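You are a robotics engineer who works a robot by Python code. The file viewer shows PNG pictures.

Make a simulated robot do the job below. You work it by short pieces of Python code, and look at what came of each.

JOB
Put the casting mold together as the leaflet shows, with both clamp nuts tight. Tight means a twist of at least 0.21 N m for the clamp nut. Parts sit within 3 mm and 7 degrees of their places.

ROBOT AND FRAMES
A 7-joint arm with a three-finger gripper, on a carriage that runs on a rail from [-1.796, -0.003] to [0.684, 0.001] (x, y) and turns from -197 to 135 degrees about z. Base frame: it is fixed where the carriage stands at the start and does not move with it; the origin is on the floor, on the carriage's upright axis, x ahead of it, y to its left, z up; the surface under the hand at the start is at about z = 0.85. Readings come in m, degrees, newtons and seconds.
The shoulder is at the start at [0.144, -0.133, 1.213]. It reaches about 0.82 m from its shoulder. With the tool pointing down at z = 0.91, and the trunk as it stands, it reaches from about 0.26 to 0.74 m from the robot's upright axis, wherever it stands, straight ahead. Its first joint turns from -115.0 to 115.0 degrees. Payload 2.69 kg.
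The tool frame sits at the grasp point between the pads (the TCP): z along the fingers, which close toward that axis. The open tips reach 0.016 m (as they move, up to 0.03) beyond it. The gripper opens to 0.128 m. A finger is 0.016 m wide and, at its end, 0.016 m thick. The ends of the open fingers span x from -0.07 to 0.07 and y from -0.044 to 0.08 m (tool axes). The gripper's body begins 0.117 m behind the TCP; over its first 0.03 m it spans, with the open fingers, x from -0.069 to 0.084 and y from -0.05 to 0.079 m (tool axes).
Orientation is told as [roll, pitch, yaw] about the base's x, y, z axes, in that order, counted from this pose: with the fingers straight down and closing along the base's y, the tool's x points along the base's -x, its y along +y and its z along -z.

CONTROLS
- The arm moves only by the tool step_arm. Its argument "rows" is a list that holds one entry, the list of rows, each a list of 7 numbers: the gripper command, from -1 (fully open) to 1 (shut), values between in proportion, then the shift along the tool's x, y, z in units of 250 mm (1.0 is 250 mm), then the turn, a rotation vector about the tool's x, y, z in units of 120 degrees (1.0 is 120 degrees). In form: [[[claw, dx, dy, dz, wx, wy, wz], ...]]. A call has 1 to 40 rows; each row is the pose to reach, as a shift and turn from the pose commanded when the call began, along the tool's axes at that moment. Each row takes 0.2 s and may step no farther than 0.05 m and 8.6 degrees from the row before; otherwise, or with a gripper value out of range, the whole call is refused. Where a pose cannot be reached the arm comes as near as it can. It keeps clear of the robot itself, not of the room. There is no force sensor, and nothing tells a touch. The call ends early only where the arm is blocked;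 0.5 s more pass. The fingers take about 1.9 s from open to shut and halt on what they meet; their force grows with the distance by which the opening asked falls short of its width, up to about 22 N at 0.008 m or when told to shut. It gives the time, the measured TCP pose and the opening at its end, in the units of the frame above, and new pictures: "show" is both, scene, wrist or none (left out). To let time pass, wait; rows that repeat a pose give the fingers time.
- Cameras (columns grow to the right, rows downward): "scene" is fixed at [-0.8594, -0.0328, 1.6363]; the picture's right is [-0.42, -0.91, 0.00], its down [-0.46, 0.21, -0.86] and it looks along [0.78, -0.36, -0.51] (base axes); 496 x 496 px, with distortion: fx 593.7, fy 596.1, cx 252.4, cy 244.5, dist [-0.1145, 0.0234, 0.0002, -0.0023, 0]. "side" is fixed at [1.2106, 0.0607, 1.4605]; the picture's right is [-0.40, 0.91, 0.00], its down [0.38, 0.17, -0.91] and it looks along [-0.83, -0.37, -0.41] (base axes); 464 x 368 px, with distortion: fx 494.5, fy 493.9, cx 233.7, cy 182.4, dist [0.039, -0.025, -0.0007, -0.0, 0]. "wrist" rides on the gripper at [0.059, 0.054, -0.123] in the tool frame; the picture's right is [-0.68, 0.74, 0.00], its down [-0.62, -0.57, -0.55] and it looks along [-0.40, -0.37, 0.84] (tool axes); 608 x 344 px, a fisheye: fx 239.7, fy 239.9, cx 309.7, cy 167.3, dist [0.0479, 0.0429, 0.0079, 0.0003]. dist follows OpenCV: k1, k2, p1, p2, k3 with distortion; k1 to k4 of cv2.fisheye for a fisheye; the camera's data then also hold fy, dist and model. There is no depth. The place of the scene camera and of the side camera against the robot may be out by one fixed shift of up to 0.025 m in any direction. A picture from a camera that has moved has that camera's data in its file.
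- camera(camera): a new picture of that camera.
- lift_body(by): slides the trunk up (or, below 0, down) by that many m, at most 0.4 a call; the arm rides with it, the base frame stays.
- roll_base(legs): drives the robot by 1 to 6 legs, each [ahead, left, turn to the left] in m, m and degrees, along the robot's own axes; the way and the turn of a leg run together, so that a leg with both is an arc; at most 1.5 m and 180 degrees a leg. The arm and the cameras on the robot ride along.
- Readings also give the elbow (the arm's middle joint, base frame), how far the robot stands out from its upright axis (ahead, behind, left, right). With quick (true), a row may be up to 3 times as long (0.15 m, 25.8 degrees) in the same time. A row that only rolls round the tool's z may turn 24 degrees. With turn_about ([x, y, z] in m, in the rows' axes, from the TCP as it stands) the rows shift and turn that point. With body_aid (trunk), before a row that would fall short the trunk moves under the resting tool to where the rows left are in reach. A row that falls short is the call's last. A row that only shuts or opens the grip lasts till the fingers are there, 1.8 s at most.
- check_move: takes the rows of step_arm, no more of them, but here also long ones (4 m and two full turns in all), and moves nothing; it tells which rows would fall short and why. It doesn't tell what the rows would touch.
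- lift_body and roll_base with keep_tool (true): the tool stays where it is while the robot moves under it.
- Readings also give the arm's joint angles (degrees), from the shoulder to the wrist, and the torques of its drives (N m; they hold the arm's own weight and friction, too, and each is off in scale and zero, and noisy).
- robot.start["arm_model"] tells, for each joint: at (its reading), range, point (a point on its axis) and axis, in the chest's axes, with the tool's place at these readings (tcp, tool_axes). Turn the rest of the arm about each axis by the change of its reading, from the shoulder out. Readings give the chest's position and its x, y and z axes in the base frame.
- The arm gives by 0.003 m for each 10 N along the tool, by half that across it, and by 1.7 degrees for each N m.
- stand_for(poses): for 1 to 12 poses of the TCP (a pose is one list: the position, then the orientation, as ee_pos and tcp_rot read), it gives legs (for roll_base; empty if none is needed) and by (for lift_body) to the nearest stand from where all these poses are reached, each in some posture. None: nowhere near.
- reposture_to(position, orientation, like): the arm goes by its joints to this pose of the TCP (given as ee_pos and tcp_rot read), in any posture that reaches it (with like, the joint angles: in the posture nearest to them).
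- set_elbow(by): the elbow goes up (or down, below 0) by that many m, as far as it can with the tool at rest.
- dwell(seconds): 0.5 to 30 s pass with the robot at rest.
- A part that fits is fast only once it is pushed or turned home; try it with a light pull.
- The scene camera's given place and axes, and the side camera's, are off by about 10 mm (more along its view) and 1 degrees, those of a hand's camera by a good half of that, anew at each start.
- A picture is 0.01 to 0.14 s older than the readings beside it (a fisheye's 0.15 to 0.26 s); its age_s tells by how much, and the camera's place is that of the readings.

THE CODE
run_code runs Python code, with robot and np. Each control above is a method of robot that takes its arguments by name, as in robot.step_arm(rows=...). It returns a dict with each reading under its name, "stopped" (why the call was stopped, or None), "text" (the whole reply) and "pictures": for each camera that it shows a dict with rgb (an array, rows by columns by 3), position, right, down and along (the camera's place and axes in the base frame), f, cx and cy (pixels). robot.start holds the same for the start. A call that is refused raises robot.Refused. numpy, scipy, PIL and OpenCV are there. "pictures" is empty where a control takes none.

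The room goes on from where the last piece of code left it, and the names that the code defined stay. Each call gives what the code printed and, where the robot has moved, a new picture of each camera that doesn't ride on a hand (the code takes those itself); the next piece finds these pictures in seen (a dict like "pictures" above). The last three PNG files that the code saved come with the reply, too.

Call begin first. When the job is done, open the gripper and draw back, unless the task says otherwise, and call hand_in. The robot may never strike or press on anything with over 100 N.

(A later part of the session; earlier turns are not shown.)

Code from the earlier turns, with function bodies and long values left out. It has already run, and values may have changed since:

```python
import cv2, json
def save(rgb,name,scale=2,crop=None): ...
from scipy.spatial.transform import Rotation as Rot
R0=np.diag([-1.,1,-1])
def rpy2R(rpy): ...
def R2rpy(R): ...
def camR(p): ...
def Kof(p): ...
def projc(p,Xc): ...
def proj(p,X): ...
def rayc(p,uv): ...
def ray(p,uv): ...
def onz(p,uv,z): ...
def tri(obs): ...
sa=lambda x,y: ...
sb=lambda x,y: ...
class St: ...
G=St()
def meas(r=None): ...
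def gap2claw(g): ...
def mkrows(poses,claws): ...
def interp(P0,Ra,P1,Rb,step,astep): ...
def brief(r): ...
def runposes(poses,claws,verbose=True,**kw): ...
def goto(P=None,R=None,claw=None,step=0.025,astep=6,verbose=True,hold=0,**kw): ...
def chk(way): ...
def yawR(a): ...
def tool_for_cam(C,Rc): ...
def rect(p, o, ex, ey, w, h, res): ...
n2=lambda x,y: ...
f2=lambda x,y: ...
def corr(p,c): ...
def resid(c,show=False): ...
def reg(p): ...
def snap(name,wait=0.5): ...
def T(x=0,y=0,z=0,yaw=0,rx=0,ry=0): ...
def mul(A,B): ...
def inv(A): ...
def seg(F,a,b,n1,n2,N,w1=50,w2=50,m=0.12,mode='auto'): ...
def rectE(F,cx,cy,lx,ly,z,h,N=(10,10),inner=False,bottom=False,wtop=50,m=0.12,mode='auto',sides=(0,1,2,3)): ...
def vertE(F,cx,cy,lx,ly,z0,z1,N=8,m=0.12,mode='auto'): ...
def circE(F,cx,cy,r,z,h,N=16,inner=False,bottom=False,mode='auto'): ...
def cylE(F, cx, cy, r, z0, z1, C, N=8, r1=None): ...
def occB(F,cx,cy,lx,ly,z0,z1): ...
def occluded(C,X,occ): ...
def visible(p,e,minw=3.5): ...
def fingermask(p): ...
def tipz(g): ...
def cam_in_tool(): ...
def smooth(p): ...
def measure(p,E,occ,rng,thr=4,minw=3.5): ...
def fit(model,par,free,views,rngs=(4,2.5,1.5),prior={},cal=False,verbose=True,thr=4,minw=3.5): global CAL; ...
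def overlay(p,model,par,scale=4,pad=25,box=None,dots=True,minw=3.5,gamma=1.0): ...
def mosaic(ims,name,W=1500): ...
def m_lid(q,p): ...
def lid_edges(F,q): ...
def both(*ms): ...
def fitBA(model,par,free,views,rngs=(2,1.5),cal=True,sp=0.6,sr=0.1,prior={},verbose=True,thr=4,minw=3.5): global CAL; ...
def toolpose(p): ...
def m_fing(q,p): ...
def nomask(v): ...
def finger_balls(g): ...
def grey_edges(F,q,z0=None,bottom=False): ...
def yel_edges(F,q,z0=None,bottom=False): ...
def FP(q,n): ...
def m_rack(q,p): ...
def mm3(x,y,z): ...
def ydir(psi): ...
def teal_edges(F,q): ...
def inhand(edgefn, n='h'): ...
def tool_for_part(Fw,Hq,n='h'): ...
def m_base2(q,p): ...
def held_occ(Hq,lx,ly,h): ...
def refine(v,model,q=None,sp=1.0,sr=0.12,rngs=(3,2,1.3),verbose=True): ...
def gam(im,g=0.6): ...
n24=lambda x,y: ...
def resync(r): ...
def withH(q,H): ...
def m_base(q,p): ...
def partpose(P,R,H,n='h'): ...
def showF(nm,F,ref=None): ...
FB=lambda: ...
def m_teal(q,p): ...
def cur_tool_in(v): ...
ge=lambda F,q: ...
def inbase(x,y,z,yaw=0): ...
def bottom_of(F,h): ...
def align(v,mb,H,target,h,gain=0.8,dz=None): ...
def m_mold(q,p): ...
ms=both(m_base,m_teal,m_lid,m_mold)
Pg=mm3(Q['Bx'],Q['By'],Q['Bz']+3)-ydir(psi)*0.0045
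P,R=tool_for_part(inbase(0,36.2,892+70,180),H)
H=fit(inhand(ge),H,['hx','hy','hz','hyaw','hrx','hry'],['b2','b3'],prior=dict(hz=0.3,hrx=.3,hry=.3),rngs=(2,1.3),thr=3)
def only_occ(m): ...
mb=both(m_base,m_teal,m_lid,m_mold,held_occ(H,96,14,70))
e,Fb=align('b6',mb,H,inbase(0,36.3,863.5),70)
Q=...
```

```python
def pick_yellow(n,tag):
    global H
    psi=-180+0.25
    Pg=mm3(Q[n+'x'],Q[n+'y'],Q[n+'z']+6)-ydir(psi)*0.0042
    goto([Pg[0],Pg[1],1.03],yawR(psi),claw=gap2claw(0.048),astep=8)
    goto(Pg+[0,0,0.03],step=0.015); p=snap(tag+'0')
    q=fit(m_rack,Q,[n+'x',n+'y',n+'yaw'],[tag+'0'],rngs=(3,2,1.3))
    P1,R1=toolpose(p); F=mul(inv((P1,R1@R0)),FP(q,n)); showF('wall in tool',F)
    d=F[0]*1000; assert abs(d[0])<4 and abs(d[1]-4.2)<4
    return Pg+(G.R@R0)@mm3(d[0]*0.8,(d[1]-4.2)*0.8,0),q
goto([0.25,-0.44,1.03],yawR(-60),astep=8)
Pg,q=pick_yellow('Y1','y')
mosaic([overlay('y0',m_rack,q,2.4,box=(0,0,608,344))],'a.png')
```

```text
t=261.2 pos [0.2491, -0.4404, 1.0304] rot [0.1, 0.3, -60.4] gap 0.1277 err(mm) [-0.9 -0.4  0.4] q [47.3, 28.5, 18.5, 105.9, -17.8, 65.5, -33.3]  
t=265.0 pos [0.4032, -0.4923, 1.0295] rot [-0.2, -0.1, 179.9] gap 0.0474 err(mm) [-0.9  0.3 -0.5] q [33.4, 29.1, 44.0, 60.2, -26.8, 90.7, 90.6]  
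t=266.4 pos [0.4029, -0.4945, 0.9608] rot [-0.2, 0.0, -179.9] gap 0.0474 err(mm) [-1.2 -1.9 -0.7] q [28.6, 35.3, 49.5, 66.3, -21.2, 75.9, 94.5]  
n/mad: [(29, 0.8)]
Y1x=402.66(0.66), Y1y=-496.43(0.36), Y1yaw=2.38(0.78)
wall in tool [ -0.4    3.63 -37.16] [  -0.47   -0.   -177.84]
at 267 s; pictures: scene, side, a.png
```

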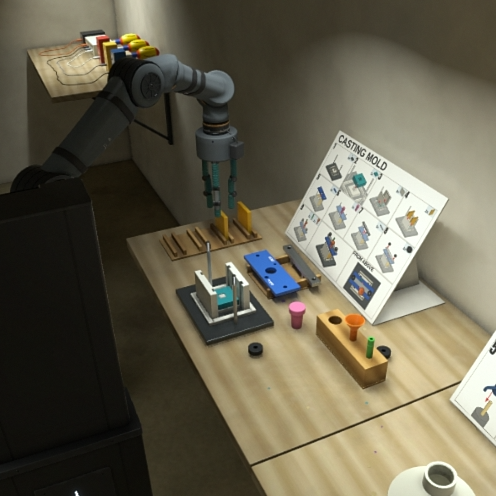

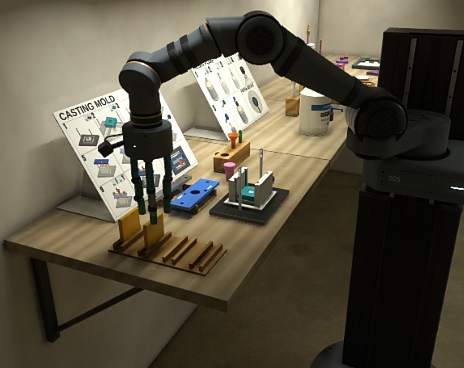

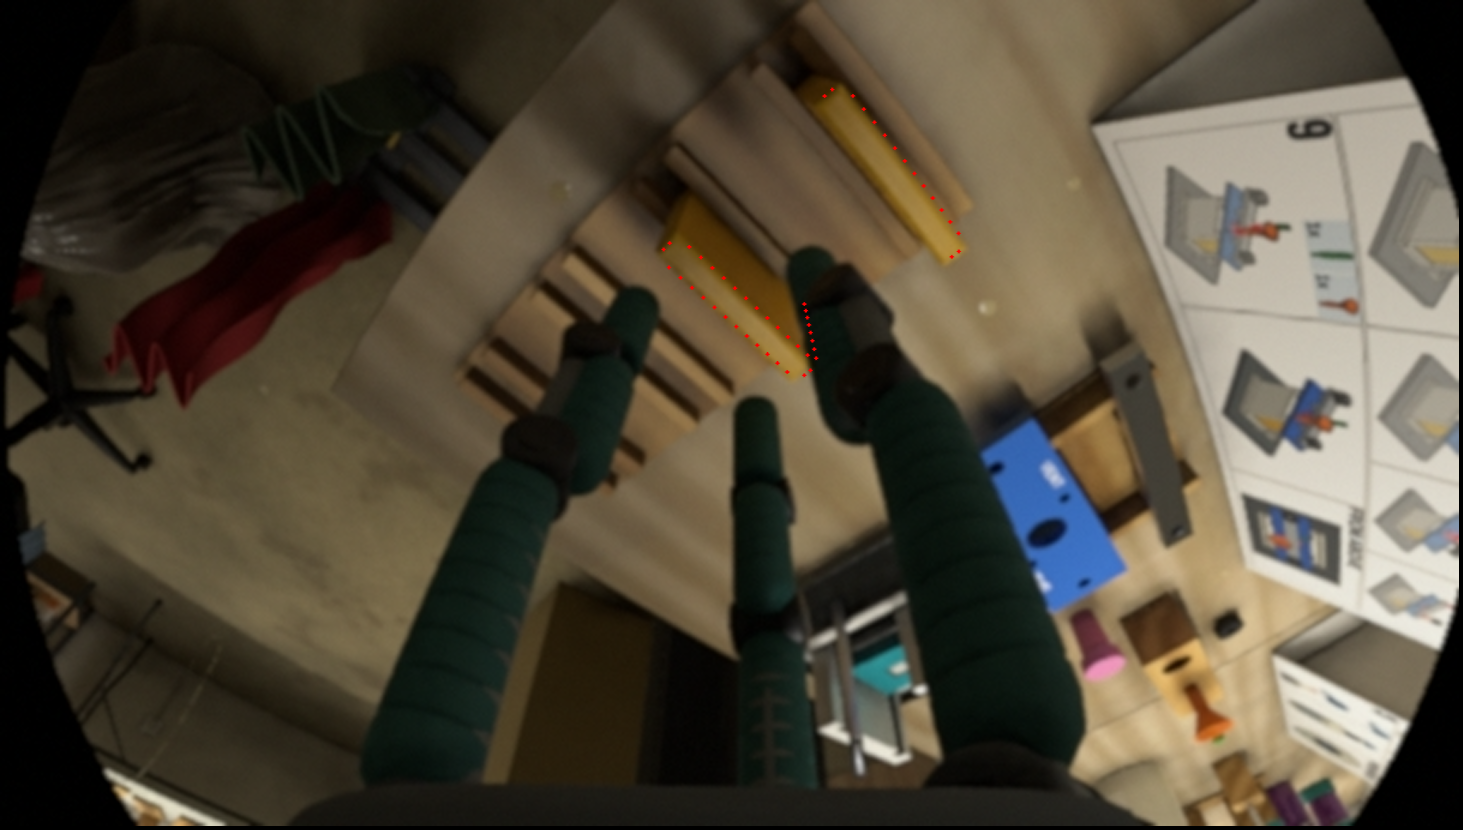

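```python
goto(Pg+mm3(0.5,0.5,0),step=0.008)
goto(claw=1); gy=G.last['finger_gap']
goto(G.pos+[0,0,0.025],step=0.005); p=snap('y2')
goto([G.pos[0],G.pos[1],1.0],step=0.015); 
goto([0.30,-0.42,1.0],step=0.02); p=snap('y3')
ye=lambda F,q:yel_edges(F,q,z0=-q['yH'],bottom=True)
H=dict(Q,hx=0,hy=4.1,hz=-6.3,hyaw=0,hrx=0,hry=0,yH=70,yt=9.6)
mosaic([gam(overlay(v,inhand(ye),H,6,15),0.7) for v in ['y2','y3']],'a.png',1800)
```

```text
t=268.1 pos [0.4035, -0.4924, 0.932] rot [-0.2, 0.0, -179.9] gap 0.0474 err(mm) [-1.4 -0.7  0.5] q [27.1, 37.1, 52.5, 67.7, -19.4, 70.6, 96.1]  
t=269.0 pos [0.4032, -0.4923, 0.9319] rot [-0.2, 0.0, -179.9] gap 0.0184 err(mm) [-1.7 -0.6  0.4] q [27.0, 37.2, 52.4, 67.8, -19.3, 70.4, 96.1]  
t=270.3 pos [0.4052, -0.4926, 0.9571] rot [-0.2, 0.0, -179.9] gap 0.0184 err(mm) [ 0.3 -0.9  0.6] q [28.1, 35.7, 49.9, 66.7, -20.9, 75.0, 94.9]  
t=271.9 pos [0.4058, -0.492, 1.0009] rot [0.1, 0.1, -180.0] gap 0.0184 err(mm) [ 0.9 -0.3  0.9] q [30.5, 32.7, 45.9, 63.9, -23.8, 83.2, 92.6]  
t=273.8 pos [0.2989, -0.422, 0.9983] rot [0.0, 0.1, -180.0] gap 0.0184 err(mm) [-1.1 -2.  -1.7] q [20.3, 55.8, 28.5, 97.3, -17.1, 63.6, 86.5]
at 274 s; pictures: scene, side, a.png
```

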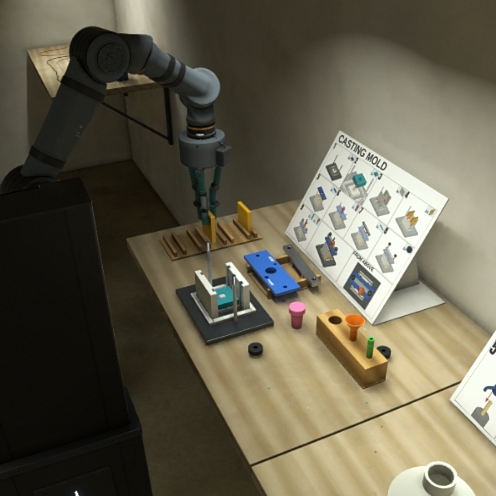

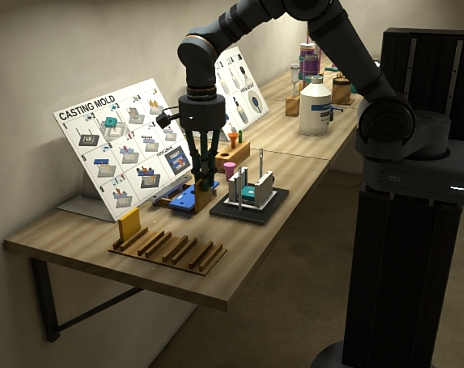

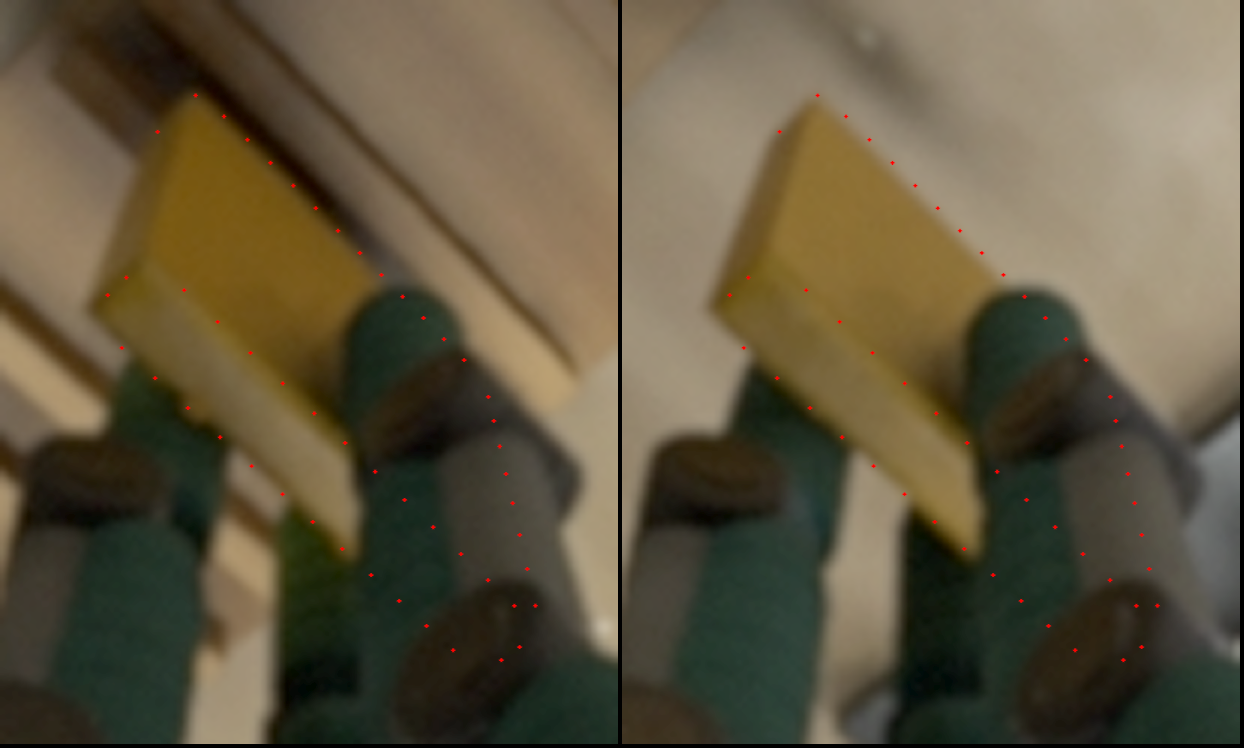

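```python
def yel_hand(F,q):
    L,t,Hh=q['yL'],q['yt'],q['yH']; z=[0,0,1]; A=dict(mode='always')
    return [seg(F,[-L/2,-t/2,0],[L/2,-t/2,0],z,z,24,m=0.05,**A),seg(F,[-L/2,t/2,-Hh],[L/2,t/2,-Hh],z,z,24,m=0.06,**A),
            seg(F,[-L/2,-t/2,0],[-L/2,-t/2,-Hh],z,z,16,m=0.08,**A),seg(F,[-L/2,t/2,0],[-L/2,t/2,-Hh],z,z,10,m=0.1,**A),seg(F,[-L/2,t/2,0],[L/2,t/2,0],z,z,10,m=0.08,**A)]
H.update(yt=10,yL=65.5,hy=4.2)
Ha=fit(inhand(yel_hand),H,['hx','hy','hrx','hry','yH'],['y2','y3'],prior=dict(hy=0.2),rngs=(2.5,1.5,1.2),thr=2)
Hb=fit(inhand(yel_hand),H,['hx','hy','hry','yH'],['y2','y3'],prior=dict(hy=0.2),rngs=(2.5,1.5,1.2),thr=2)
ims=[gam(overlay('y3',inhand(yel_hand),h,7,10),0.7) for h in (Ha,Hb)]
for c in('side','scene'):
    q=robot.camera(camera=c)['pictures'][c]; u,v=proj(q,G.pos-[0,0,0.03])[0].astype(int)
    ims.append(cv2.resize(q['rgb'][v-40:v+40,u-40:u+40],None,fx=8,fy=8,interpolation=cv2.INTER_CUBIC))
mosaic(ims,'a.png',1500)
```

```text
n/mad: [(45, 0.23), (47, 0.13)]
hx=-0.38(0.20), hy=4.17(0.18), hrx=-1.63(2.79), hry=-0.58(1.26), yH=74.35(17.38)
n/mad: [(43, 0.2), (46, 0.12)]
hx=-0.39(0.20), hy=4.18(0.16), hry=0.15(0.33), yH=65.60(1.02)
at 274 s; pictures: a.png
```

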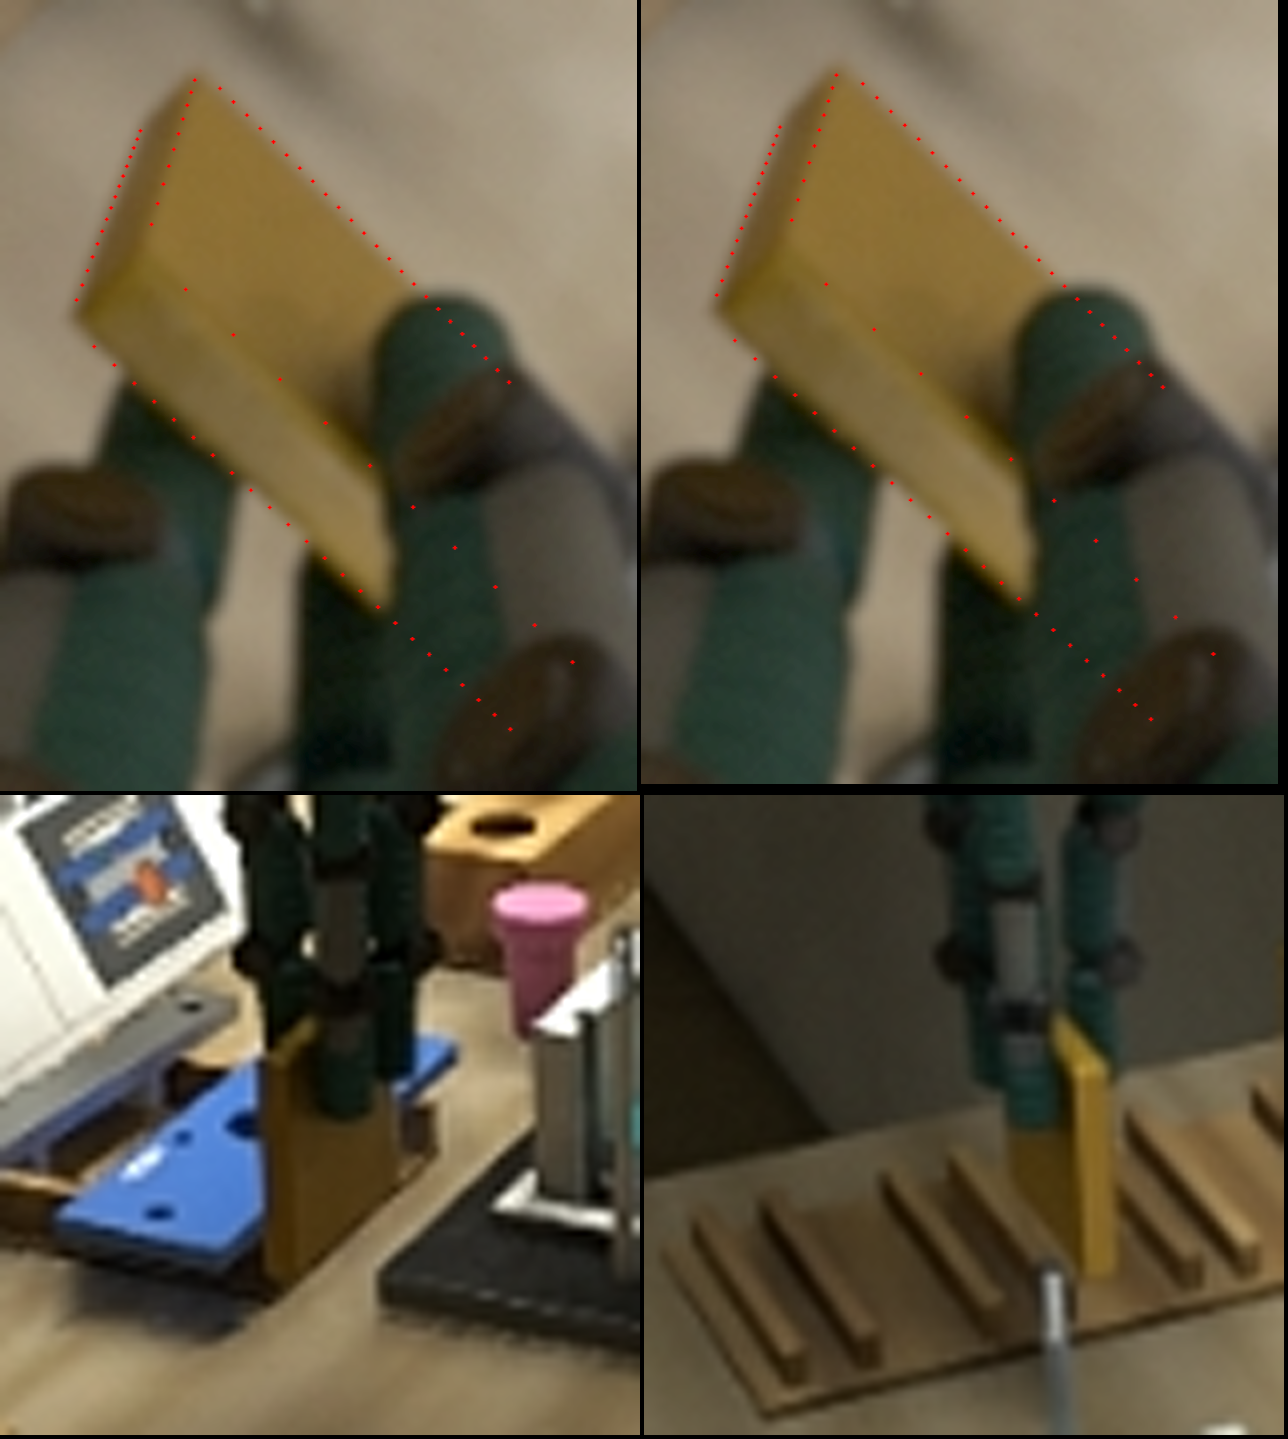

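```python
H.update(hx=-0.3,hy=4.3,hz=-5.7,hyaw=0,hrx=-0.3,hry=0,yH=70,yt=10,yL=65.5)
def groove_target(sg,z,flip=0):
    a=mul(FP(Q,'WA'),T(sg*Q['ggx'],Q['gt']/2-Q['ggd'],0))[0]; b=mul(FP(Q,'WB'),T(-sg*Q['ggx'],Q['gt']/2-Q['ggd'],0))[0]
    c=(a+b)/2*1000; yaw=np.degrees(np.arctan2((b-a)[1],(b-a)[0]))  # about +90
    print('span',np.linalg.norm(b-a)*1000,'yaw',yaw)
    return T(c[0],c[1],z,yaw+(180 if sg<0 else 0)+flip)
tg=groove_target(-1,946)
P,R=tool_for_part(mul(tg,T(0,0,70)),H); print(P,R2rpy(R))
goto([G.pos[0],G.pos[1],1.075],step=0.02)
goto([P[0],P[1],1.075],R,step=0.02)
assert abs(G.last['finger_gap']-gy)<0.001
goto(P,R,step=0.012); p=snap('y4')
mb=both(m_base,m_teal,m_lid,m_mold,held_occ(H,65.5,10,70))
def align(v,mb,H,target,h):
    P1,R1=refine(v,mb); Fb=bottom_of(partpose(P1,R1,H),h); showF('bottom/target',Fb,target)
    return target[0]-Fb[0],Fb
e,Fb=align('y4',mb,H,groove_target(-1,936),70)
mosaic([gam(overlay('y4',both(mb,inhand(yel_hand)),withH(Q,H),4,box=(160,0,460,270)),0.8)],'a.png')
```

```text
span 67.30341823552266 yaw 90.55483887384169
[ 0.0761 -0.3835  1.0217] [  0.3      0.     -89.4452]
t=275.5 pos [0.2993, -0.4208, 1.0757] rot [0.0, 0.1, -179.9] gap 0.0184 err(mm) [-0.7 -0.8  0.7] q [24.6, 50.2, 21.4, 89.6, -23.3, 81.7, 81.6]  
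t=279.2 pos [0.0754, -0.3816, 1.0748] rot [0.4, 0.0, -89.8] gap 0.0184 err(mm) [-0.7  1.9 -0.2] q [51.2, 57.0, 3.6, 115.1, -19.7, 72.2, -38.8]  
t=280.6 pos [0.0758, -0.3833, 1.0212] rot [0.4, 0.1, -89.9] gap 0.0184 err(mm) [-0.3  0.2 -0.5] q [48.9, 59.7, 9.4, 122.0, -14.7, 56.9, -34.4]  
span 67.30341823552266 yaw 90.55483887384169
n/mad: [(331, 0.19)]

y4 tool - cmd [-0.42  0.17  0.78] [ 0.06 -0.07 -0.27]
bottom/target [-0.23 -0.33 10.78] [ 0.07  0.06 -0.27]
at 281 s; pictures: scene, side, a.png
```

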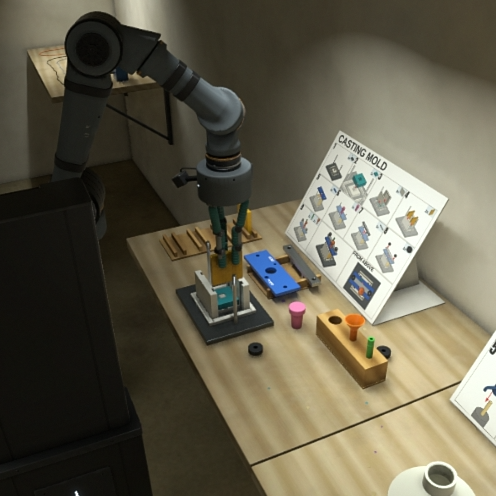

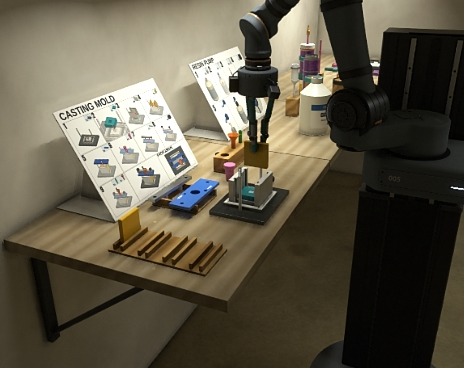

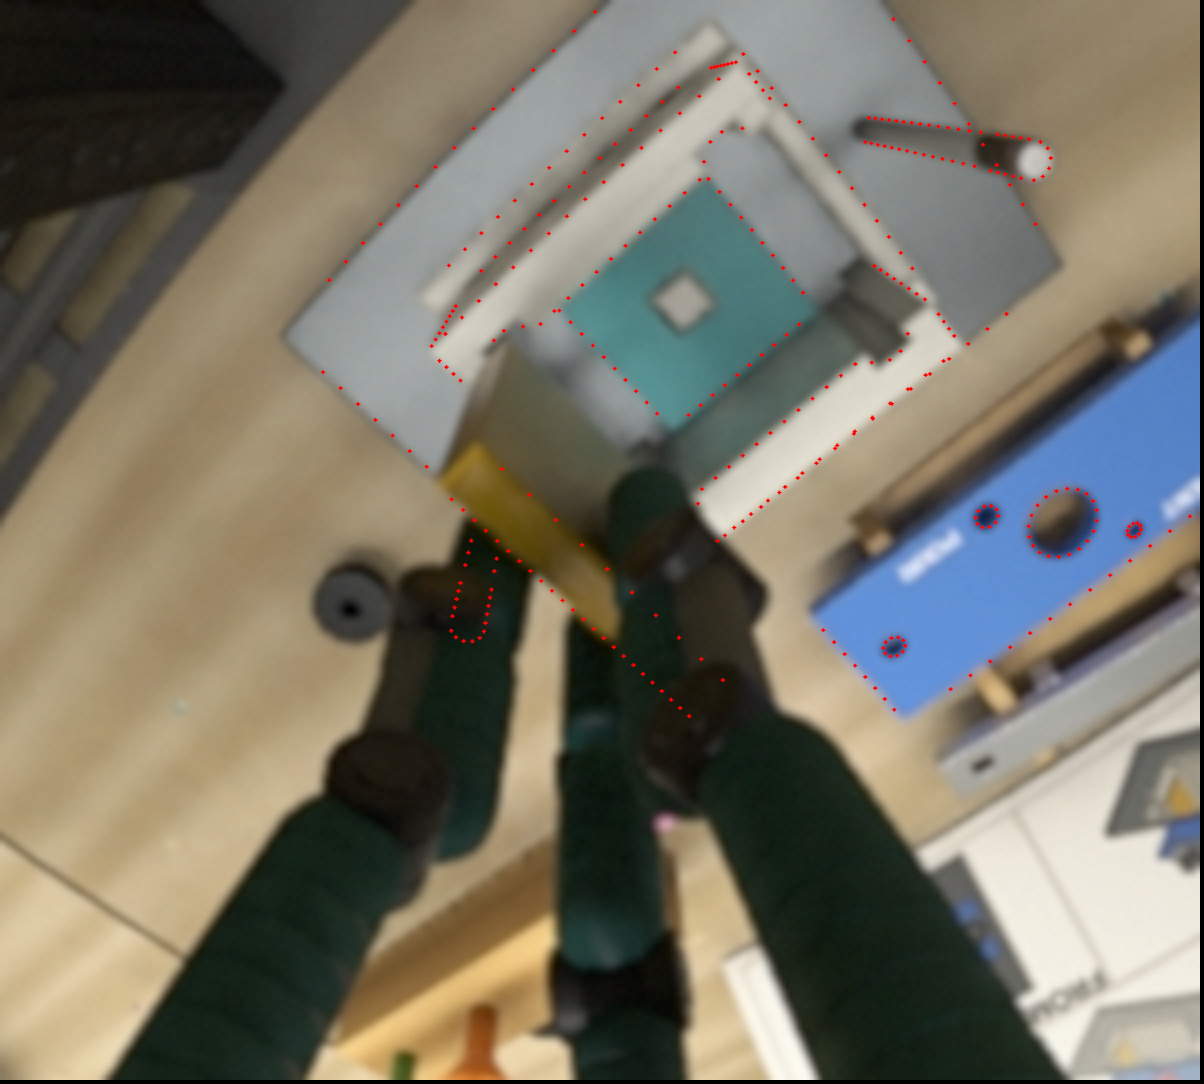

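```python
goto(G.pos+e*[0.7,0.7,1],Rot.from_euler('z',0.2,degrees=True).as_matrix()@G.R,step=0.003); p=snap('y5')
e,Fb=align('y5',mb,H,groove_target(-1,930),70); print(e*1000,G.last['joint torques'])
assert np.abs(e[:2]).max()<0.0008
goto(G.pos+e*[0.5,0.5,1],step=0.0015); p=snap('y6')
e,Fb=align('y6',mb,H,groove_target(-1,930),70); print(e*1000,G.last['joint torques'])
mosaic([gam(overlay(v,both(mb,inhand(yel_hand)),withH(Q,H),6,box=(240,50,360,180),dots=False),0.8) for v in ['y5','y6']],'a.png')
```

```text
t=282.1 pos [0.0758, -0.3829, 1.0101] rot [0.4, 0.0, -89.9] gap 0.0184 err(mm) [-0.6  0.7 -0.8] q [48.5, 60.2, 10.7, 123.2, -13.7, 53.9, -33.7]  
span 67.30341823552266 yaw 90.55483887384169
n/mad: [(312, 0.21)]

y5 tool - cmd [-0.31  0.78  0.94] [ 0.14 -0.1  -0.51]
bottom/target [-0.79  0.07  6.17] [ 0.11  0.14 -0.31]
[-0.0635 -0.7883 -6.1662] [0.03, 0.12, -7.74, -4.27, -0.01, 0.11, -0.02]
t=283.8 pos [0.0769, -0.3845, 1.0053] rot [0.4, 0.0, -89.9] gap 0.0184 err(mm) [ 0.6 -0.5  0.6] q [48.4, 60.4, 11.6, 123.5, -13.3, 52.4, -33.3]  
span 67.30341823552266 yaw 90.55483887384169
n/mad: [(315, 0.22)]

y6 tool - cmd [-0.54  0.15  1.8 ] [ 0.2  -0.08 -0.54]
bottom/target [ 0.17 -0.23  0.86] [ 0.08  0.2  -0.34]
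[ 0.2294  0.1698 -0.8619] [-0.07, -0.08, -7.99, -4.41, 0.05, 0.08, 0.01]
at 284 s; pictures: scene, side, a.png
```

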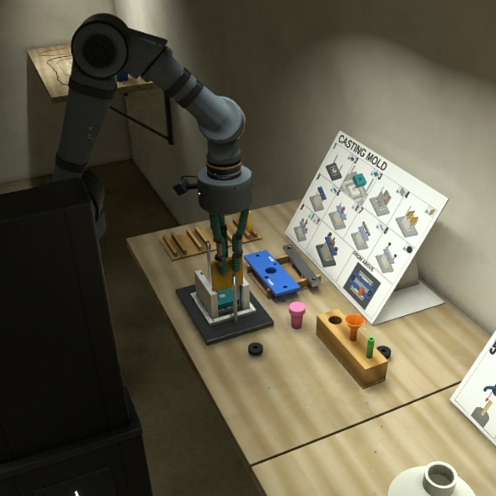

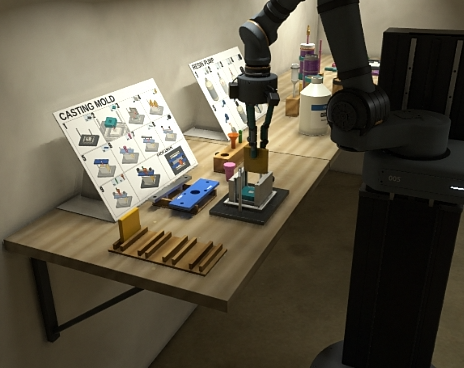

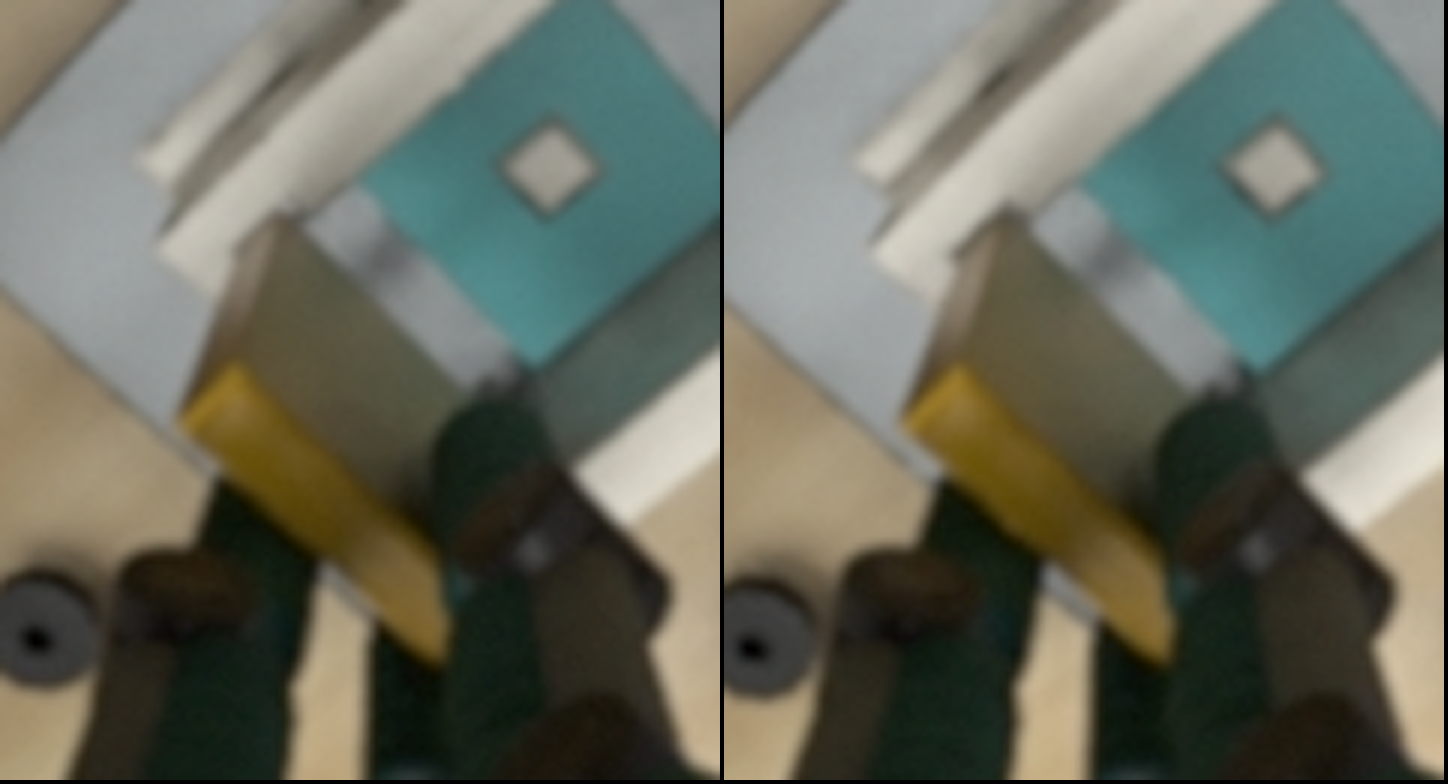

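```python
def guarded(dz_total,inc=0.004,lim=0.0027,step=0.002,off=0.0,verbose=True):
    z_end=G.pos[2]-dz_total
    while G.pos[2]>z_end+1e-6:
        r=goto([G.pos[0],G.pos[1],max(z_end,G.pos[2]-inc)],step=step,verbose=False); e=(np.array(r['ee_pos'])-G.pos)*1000
        if verbose: print('z %.1f'%(G.pos[2]*1000),np.round(e,1),r['joint torques'][:6],r['finger_gap'])
        if e[2]>(lim+off)*1000: print('lagging'); return False
    return True
ok=guarded(0.003,inc=0.003) and guarded(0.033)
p=snap('y7'); e,Fb=align('y7',mb,H,groove_target(-1,863.8),70); print(e*1000)
if ok and np.abs(e[:2]).max()<0.0012:
    goto(G.pos+e*[0.5,0.5,0],verbose=False)
    ok=guarded(-e[2]+0.001)
    p=snap('y8'); e,Fb=align('y8',mb,H,groove_target(-1,863.8),70); print(e*1000)
mosaic([gam(overlay(p,both(mb,inhand(yel_hand)),withH(Q,H),4,box=(160,0,460,270)),0.8)],'a.png')
```

```text
z 1001.7 [-0.3  1.  -1.3] [-0.45, 0.46, -8.2, -3.9, 0.08, 0.04] 0.0184
z 997.7 [ 0.4  0.3 -0.4] [0.42, -0.22, -8.14, -4.49, -0.06, 0.15] 0.0184
z 993.7 [-0.1  0.1 -1.1] [-0.59, 0.51, -8.17, -3.87, 0.08, 0.02] 0.0184
z 989.7 [-0.   0.9 -0. ] [-0.47, 0.32, -8.18, -3.85, 0.08, -0.01] 0.0184
z 985.7 [ 0.1 -0.3  0.4] [-0.55, 0.27, -8.0, -3.82, 0.04, -0.03] 0.0184
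z 981.7 [ 0.5 -0.6  0.4] [-0.68, 0.64, -8.49, -3.51, 0.07, 0.03] 0.0184
z 977.7 [-1.5  0.7  0.1] [-0.67, 0.61, -8.56, -3.57, 0.07, 0.02] 0.0184
z 973.7 [ 0.2 -0.8 -0.2] [-0.41, 0.26, -8.63, -3.62, 0.07, 0.0] 0.0184
z 969.7 [ 0.2  0.4 -0.8] [-0.68, 0.53, -8.76, -3.51, 0.07, -0.02] 0.0184
z 968.7 [ 0.4  0.2 -1.3] [-0.48, 0.56, -8.47, -3.52, 0.05, 0.01] 0.0184
span 67.30341823552266 yaw 90.55483887384169
n/mad: [(305, 0.23)]

y7 tool - cmd [-0.33  0.95 -0.01] [-0.03 -0.09 -0.4 ]
bottom/target [-0.34 -0.01 29.25] [ 0.09 -0.03 -0.2 ]
[  0.0108  -0.3409 -29.2496]
z 964.7 [ 0.1 -0.3  0.7] [-0.63, 0.5, -8.66, -3.47, 0.07, 0.0] 0.0184
z 960.7 [ 1.2  1.  -1.5] [-0.73, 0.31, -8.65, -3.28, 0.12, 0.03] 0.0184
z 956.7 [ 2.4 -0.  -0.9] [-0.57, 0.79, -8.92, -3.31, 0.09, -0.01] 0.0184
z 952.7 [ 1.7  0.7 -0.8] [-0.73, 0.55, -8.33, -3.46, 0.1, -0.03] 0.0184
z 948.7 [0.4 0.6 0.3] [-0.25, 0.43, -9.13, -3.0, 0.08, -0.01] 0.0184
z 944.7 [ 0.2  0.2 -0.2] [-0.56, 0.27, -8.58, -3.14, 0.07, -0.03] 0.0184
z 940.7 [-1.   0.7 -0.4] [-0.43, 0.6, -8.9, -2.94, 0.07, 0.0] 0.0184
z 938.5 [1.2 0.7 1.4] [0.2, -0.17, -7.58, -2.94, -0.05, 0.13] 0.0184
span 67.30341823552266 yaw 90.55483887384169
n/mad: [(289, 0.26)]

y8 tool - cmd [-0.3   0.73  1.47] [ 0.05 -0.08 -0.47]
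bottom/target [-0.05  0.02  0.48] [ 0.08  0.05 -0.27]
[-0.0195 -0.0524 -0.4785]
at 298 s; pictures: scene, side, a.png
```

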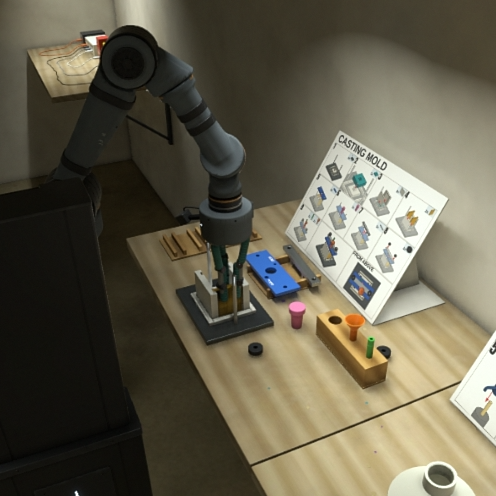

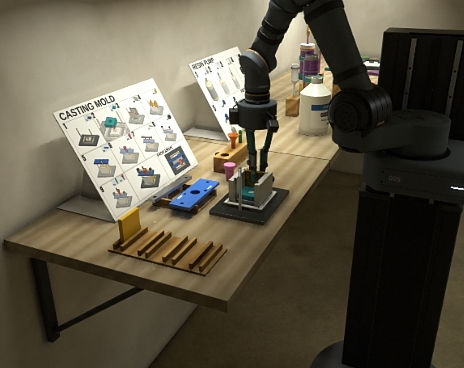

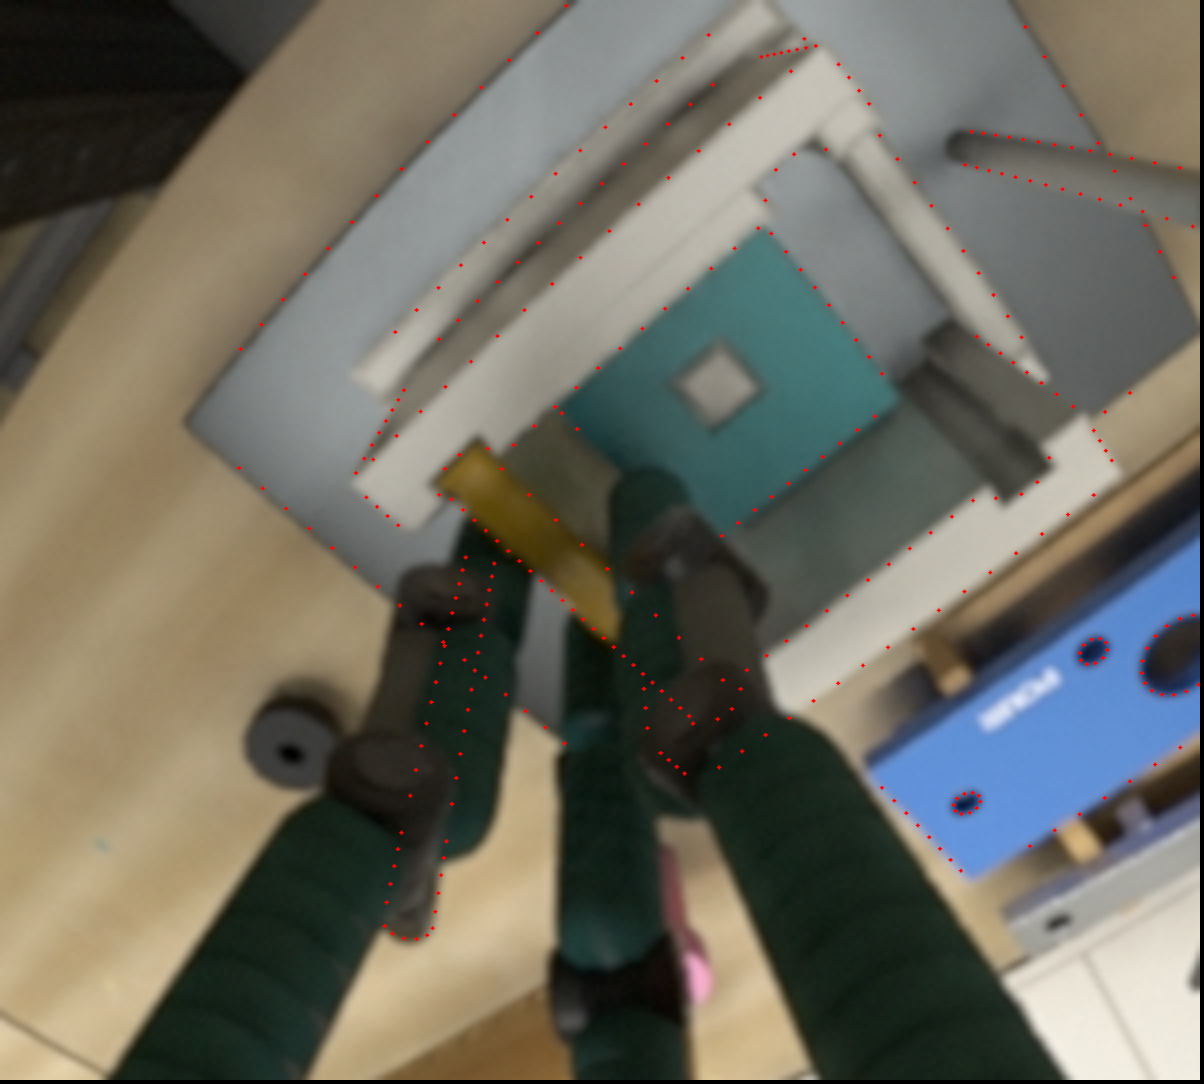

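```python
goto(G.pos+mm3(0,0,0.8),step=0.002)
goto(claw=gap2claw(0.0255))
goto(G.pos+[0,0,0.03],step=0.005)
goto([G.pos[0],G.pos[1],1.035],step=0.015); p=snap('y9')
F=groove_target(-1,934); Q.update(E1x=F[0][0]*1000,E1y=F[0][1]*1000,E1z=934,E1yaw=90.5,inmold=('WA','WB','E1'),inrack=('Y2',),yt=9.6)
Q=fitBA(ms,Q,['WAx','WAy','WAyaw','WBx','WBy','WByaw','E1x'],['y9'],cal=False,rngs=(2,1.5,1.2))
for n in Q['inmold']: showF(n,FP(Q,n),FB())
chk([([0.404,-0.558,1.03],yawR(-180)),([0.404,-0.558,0.93],yawR(-180))])
mosaic([overlay('y9',ms,Q,4,box=(160,0,460,270))],'a.png')
```

```text
t=298.5 pos [0.0775, -0.3835, 0.94] rot [0.5, 0.0, -89.8] gap 0.0184 err(mm) [1.2 0.7 0.7] q [46.0, 63.4, 22.2, 128.1, -8.1, 34.7, -29.2]  
t=299.2 pos [0.0775, -0.3833, 0.9397] rot [0.4, 0.0, -89.4] gap 0.026 err(mm) [1.2 0.9 0.4] q [46.0, 63.4, 22.1, 128.2, -8.1, 34.6, -29.6]  
t=300.8 pos [0.0772, -0.3844, 0.9679] rot [0.4, 0.0, -89.4] gap 0.026 err(mm) [ 0.9 -0.2 -1.4] q [47.1, 62.1, 17.0, 126.5, -10.3, 42.4, -31.3]  
t=302.1 pos [0.0771, -0.3842, 1.0345] rot [0.4, -0.1, -89.4] gap 0.026 err(mm) [ 0.8 -0.  -0.5] q [49.4, 59.1, 7.6, 120.5, -15.8, 60.7, -35.8]  
span 67.30341823552266 yaw 90.55483887384169
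n/mad: [(370, 0.19)]
WAx=114.48(0.16), WAy=-418.59(0.15), WAyaw=0.38(0.32), WBx=114.14(0.18), WBy=-347.10(0.12), WByaw=180.65(0.22), E1x=80.41(0.16)
WA [ -0.06 -35.68 934.08] [0.   0.   0.19]
WB [ -0.17  35.81 934.08] [   0.      0.   -179.54]
E1 [-34.01  -0.09 934.  ] [ 0.    0.   90.31]
every row is in reach
at 303 s; pictures: scene, side, a.png
```

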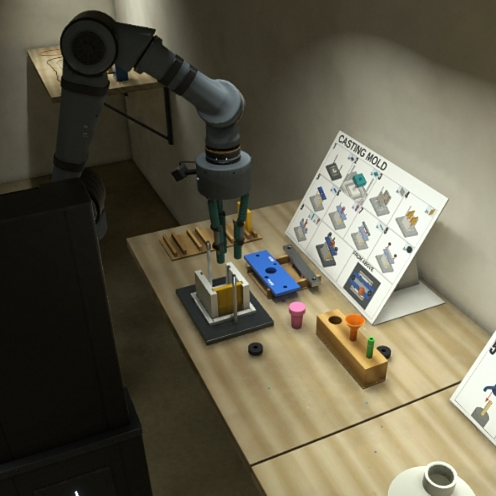

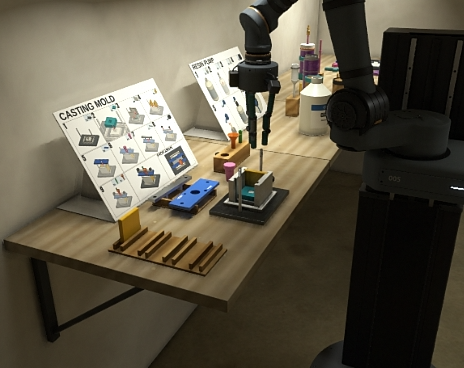

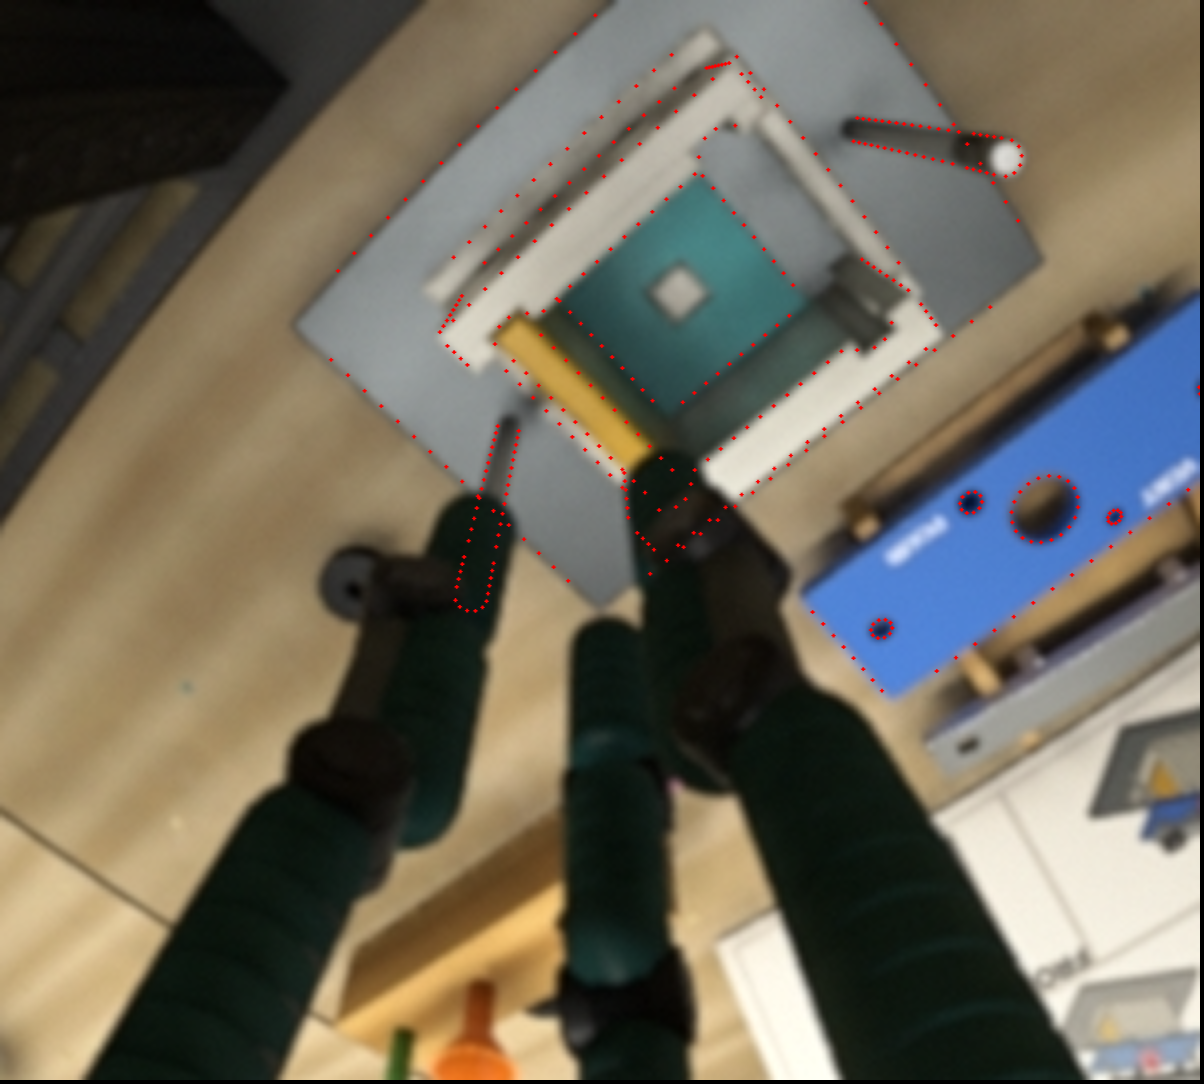

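```python
goto([0.27,-0.45,1.035],yawR(-130),claw=gap2claw(0.048))
Pg,q=pick_yellow('Y2','z')
goto(Pg+mm3(0.3,0.3,0),step=0.008)
goto(claw=1); gy=G.last['finger_gap']; assert abs(gy-0.0184)<0.001
goto(G.pos+[0,0,0.025],step=0.005); p=snap('z2')
goto([G.pos[0],G.pos[1],0.99],step=0.015); 
goto([0.30,-0.43,1.0],step=0.02); p=snap('z3')
H=dict(Q,hx=0,hy=4.2,hz=-6.3,hyaw=0,hrx=0,hry=0,yH=70,yt=10,yL=65.5)
Hb=fit(inhand(yel_hand),H,['hx','hy','hry','yH'],['z2','z3'],prior=dict(hy=0.2),rngs=(2.5,1.5,1.2),thr=2)
mosaic([gam(overlay(v,inhand(yel_hand),Hb,6,15),0.7) for v in ['z2','z3']],'a.png',1800)
```

```text
t=304.9 pos [0.2703, -0.4492, 1.0365] rot [0.1, 0.1, -130.4] gap 0.0476 err(mm) [0.3 0.8 1.5] q [32.5, 45.6, 24.8, 94.0, -19.8, 72.1, 32.1]  
t=307.4 pos [0.4045, -0.5594, 1.0288] rot [0.0, 0.1, -179.9] gap 0.0481 err(mm) [ 0.1 -1.6 -1.2] q [53.6, 6.3, 61.6, 24.0, -38.4, 115.7, 81.5]  
t=309.2 pos [0.4035, -0.5598, 0.9607] rot [0.0, 0.1, -179.9] gap 0.0481 err(mm) [-0.9 -2.  -0.4] q [42.0, 21.5, 62.8, 38.6, -28.0, 93.9, 88.2]  
n/mad: [(23, 0.11)]
Y2x=405.48(0.39), Y2y=-562.24(0.15), Y2yaw=-1.37(0.56)
wall in tool [ -1.81   1.85 -36.08] [ -0.84   0.16 178.49]
t=310.9 pos [0.4046, -0.5585, 0.9324] rot [0.0, 0.1, -179.9] gap 0.0481 err(mm) [-1.5 -2.8  1.3] q [38.9, 25.2, 64.9, 41.0, -25.7, 88.1, 89.9]  
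t=311.9 pos [0.4048, -0.5585, 0.9324] rot [0.0, 0.1, -179.8] gap 0.0186 err(mm) [-1.3 -2.8  1.3] q [38.8, 25.3, 64.8, 41.1, -25.7, 88.0, 89.9]  
t=313.3 pos [0.4057, -0.5567, 0.9566] rot [0.0, 0.1, -179.8] gap 0.0186 err(mm) [-0.4 -1.   0.5] q [40.7, 22.7, 62.7, 39.8, -27.4, 92.5, 88.8]  
t=314.8 pos [0.4057, -0.5572, 0.9909] rot [0.0, 0.1, -179.9] gap 0.0186 err(mm) [-0.4 -1.5  0.9] q [44.8, 17.6, 60.5, 36.3, -30.7, 100.0, 86.7]  
t=317.1 pos [0.3013, -0.4303, 0.9998] rot [0.0, 0.1, -179.8] gap 0.0186 err(mm) [ 1.3 -0.3 -0.2] q [15.0, 62.4, 32.3, 90.3, -18.2, 67.3, 83.9]  
n/mad: [(46, 0.19), (43, 0.12)]
hx=0.65(0.20), hy=4.33(0.25), hry=0.25(0.30), yH=65.24(1.31)
at 318 s; pictures: scene, side, a.png
```

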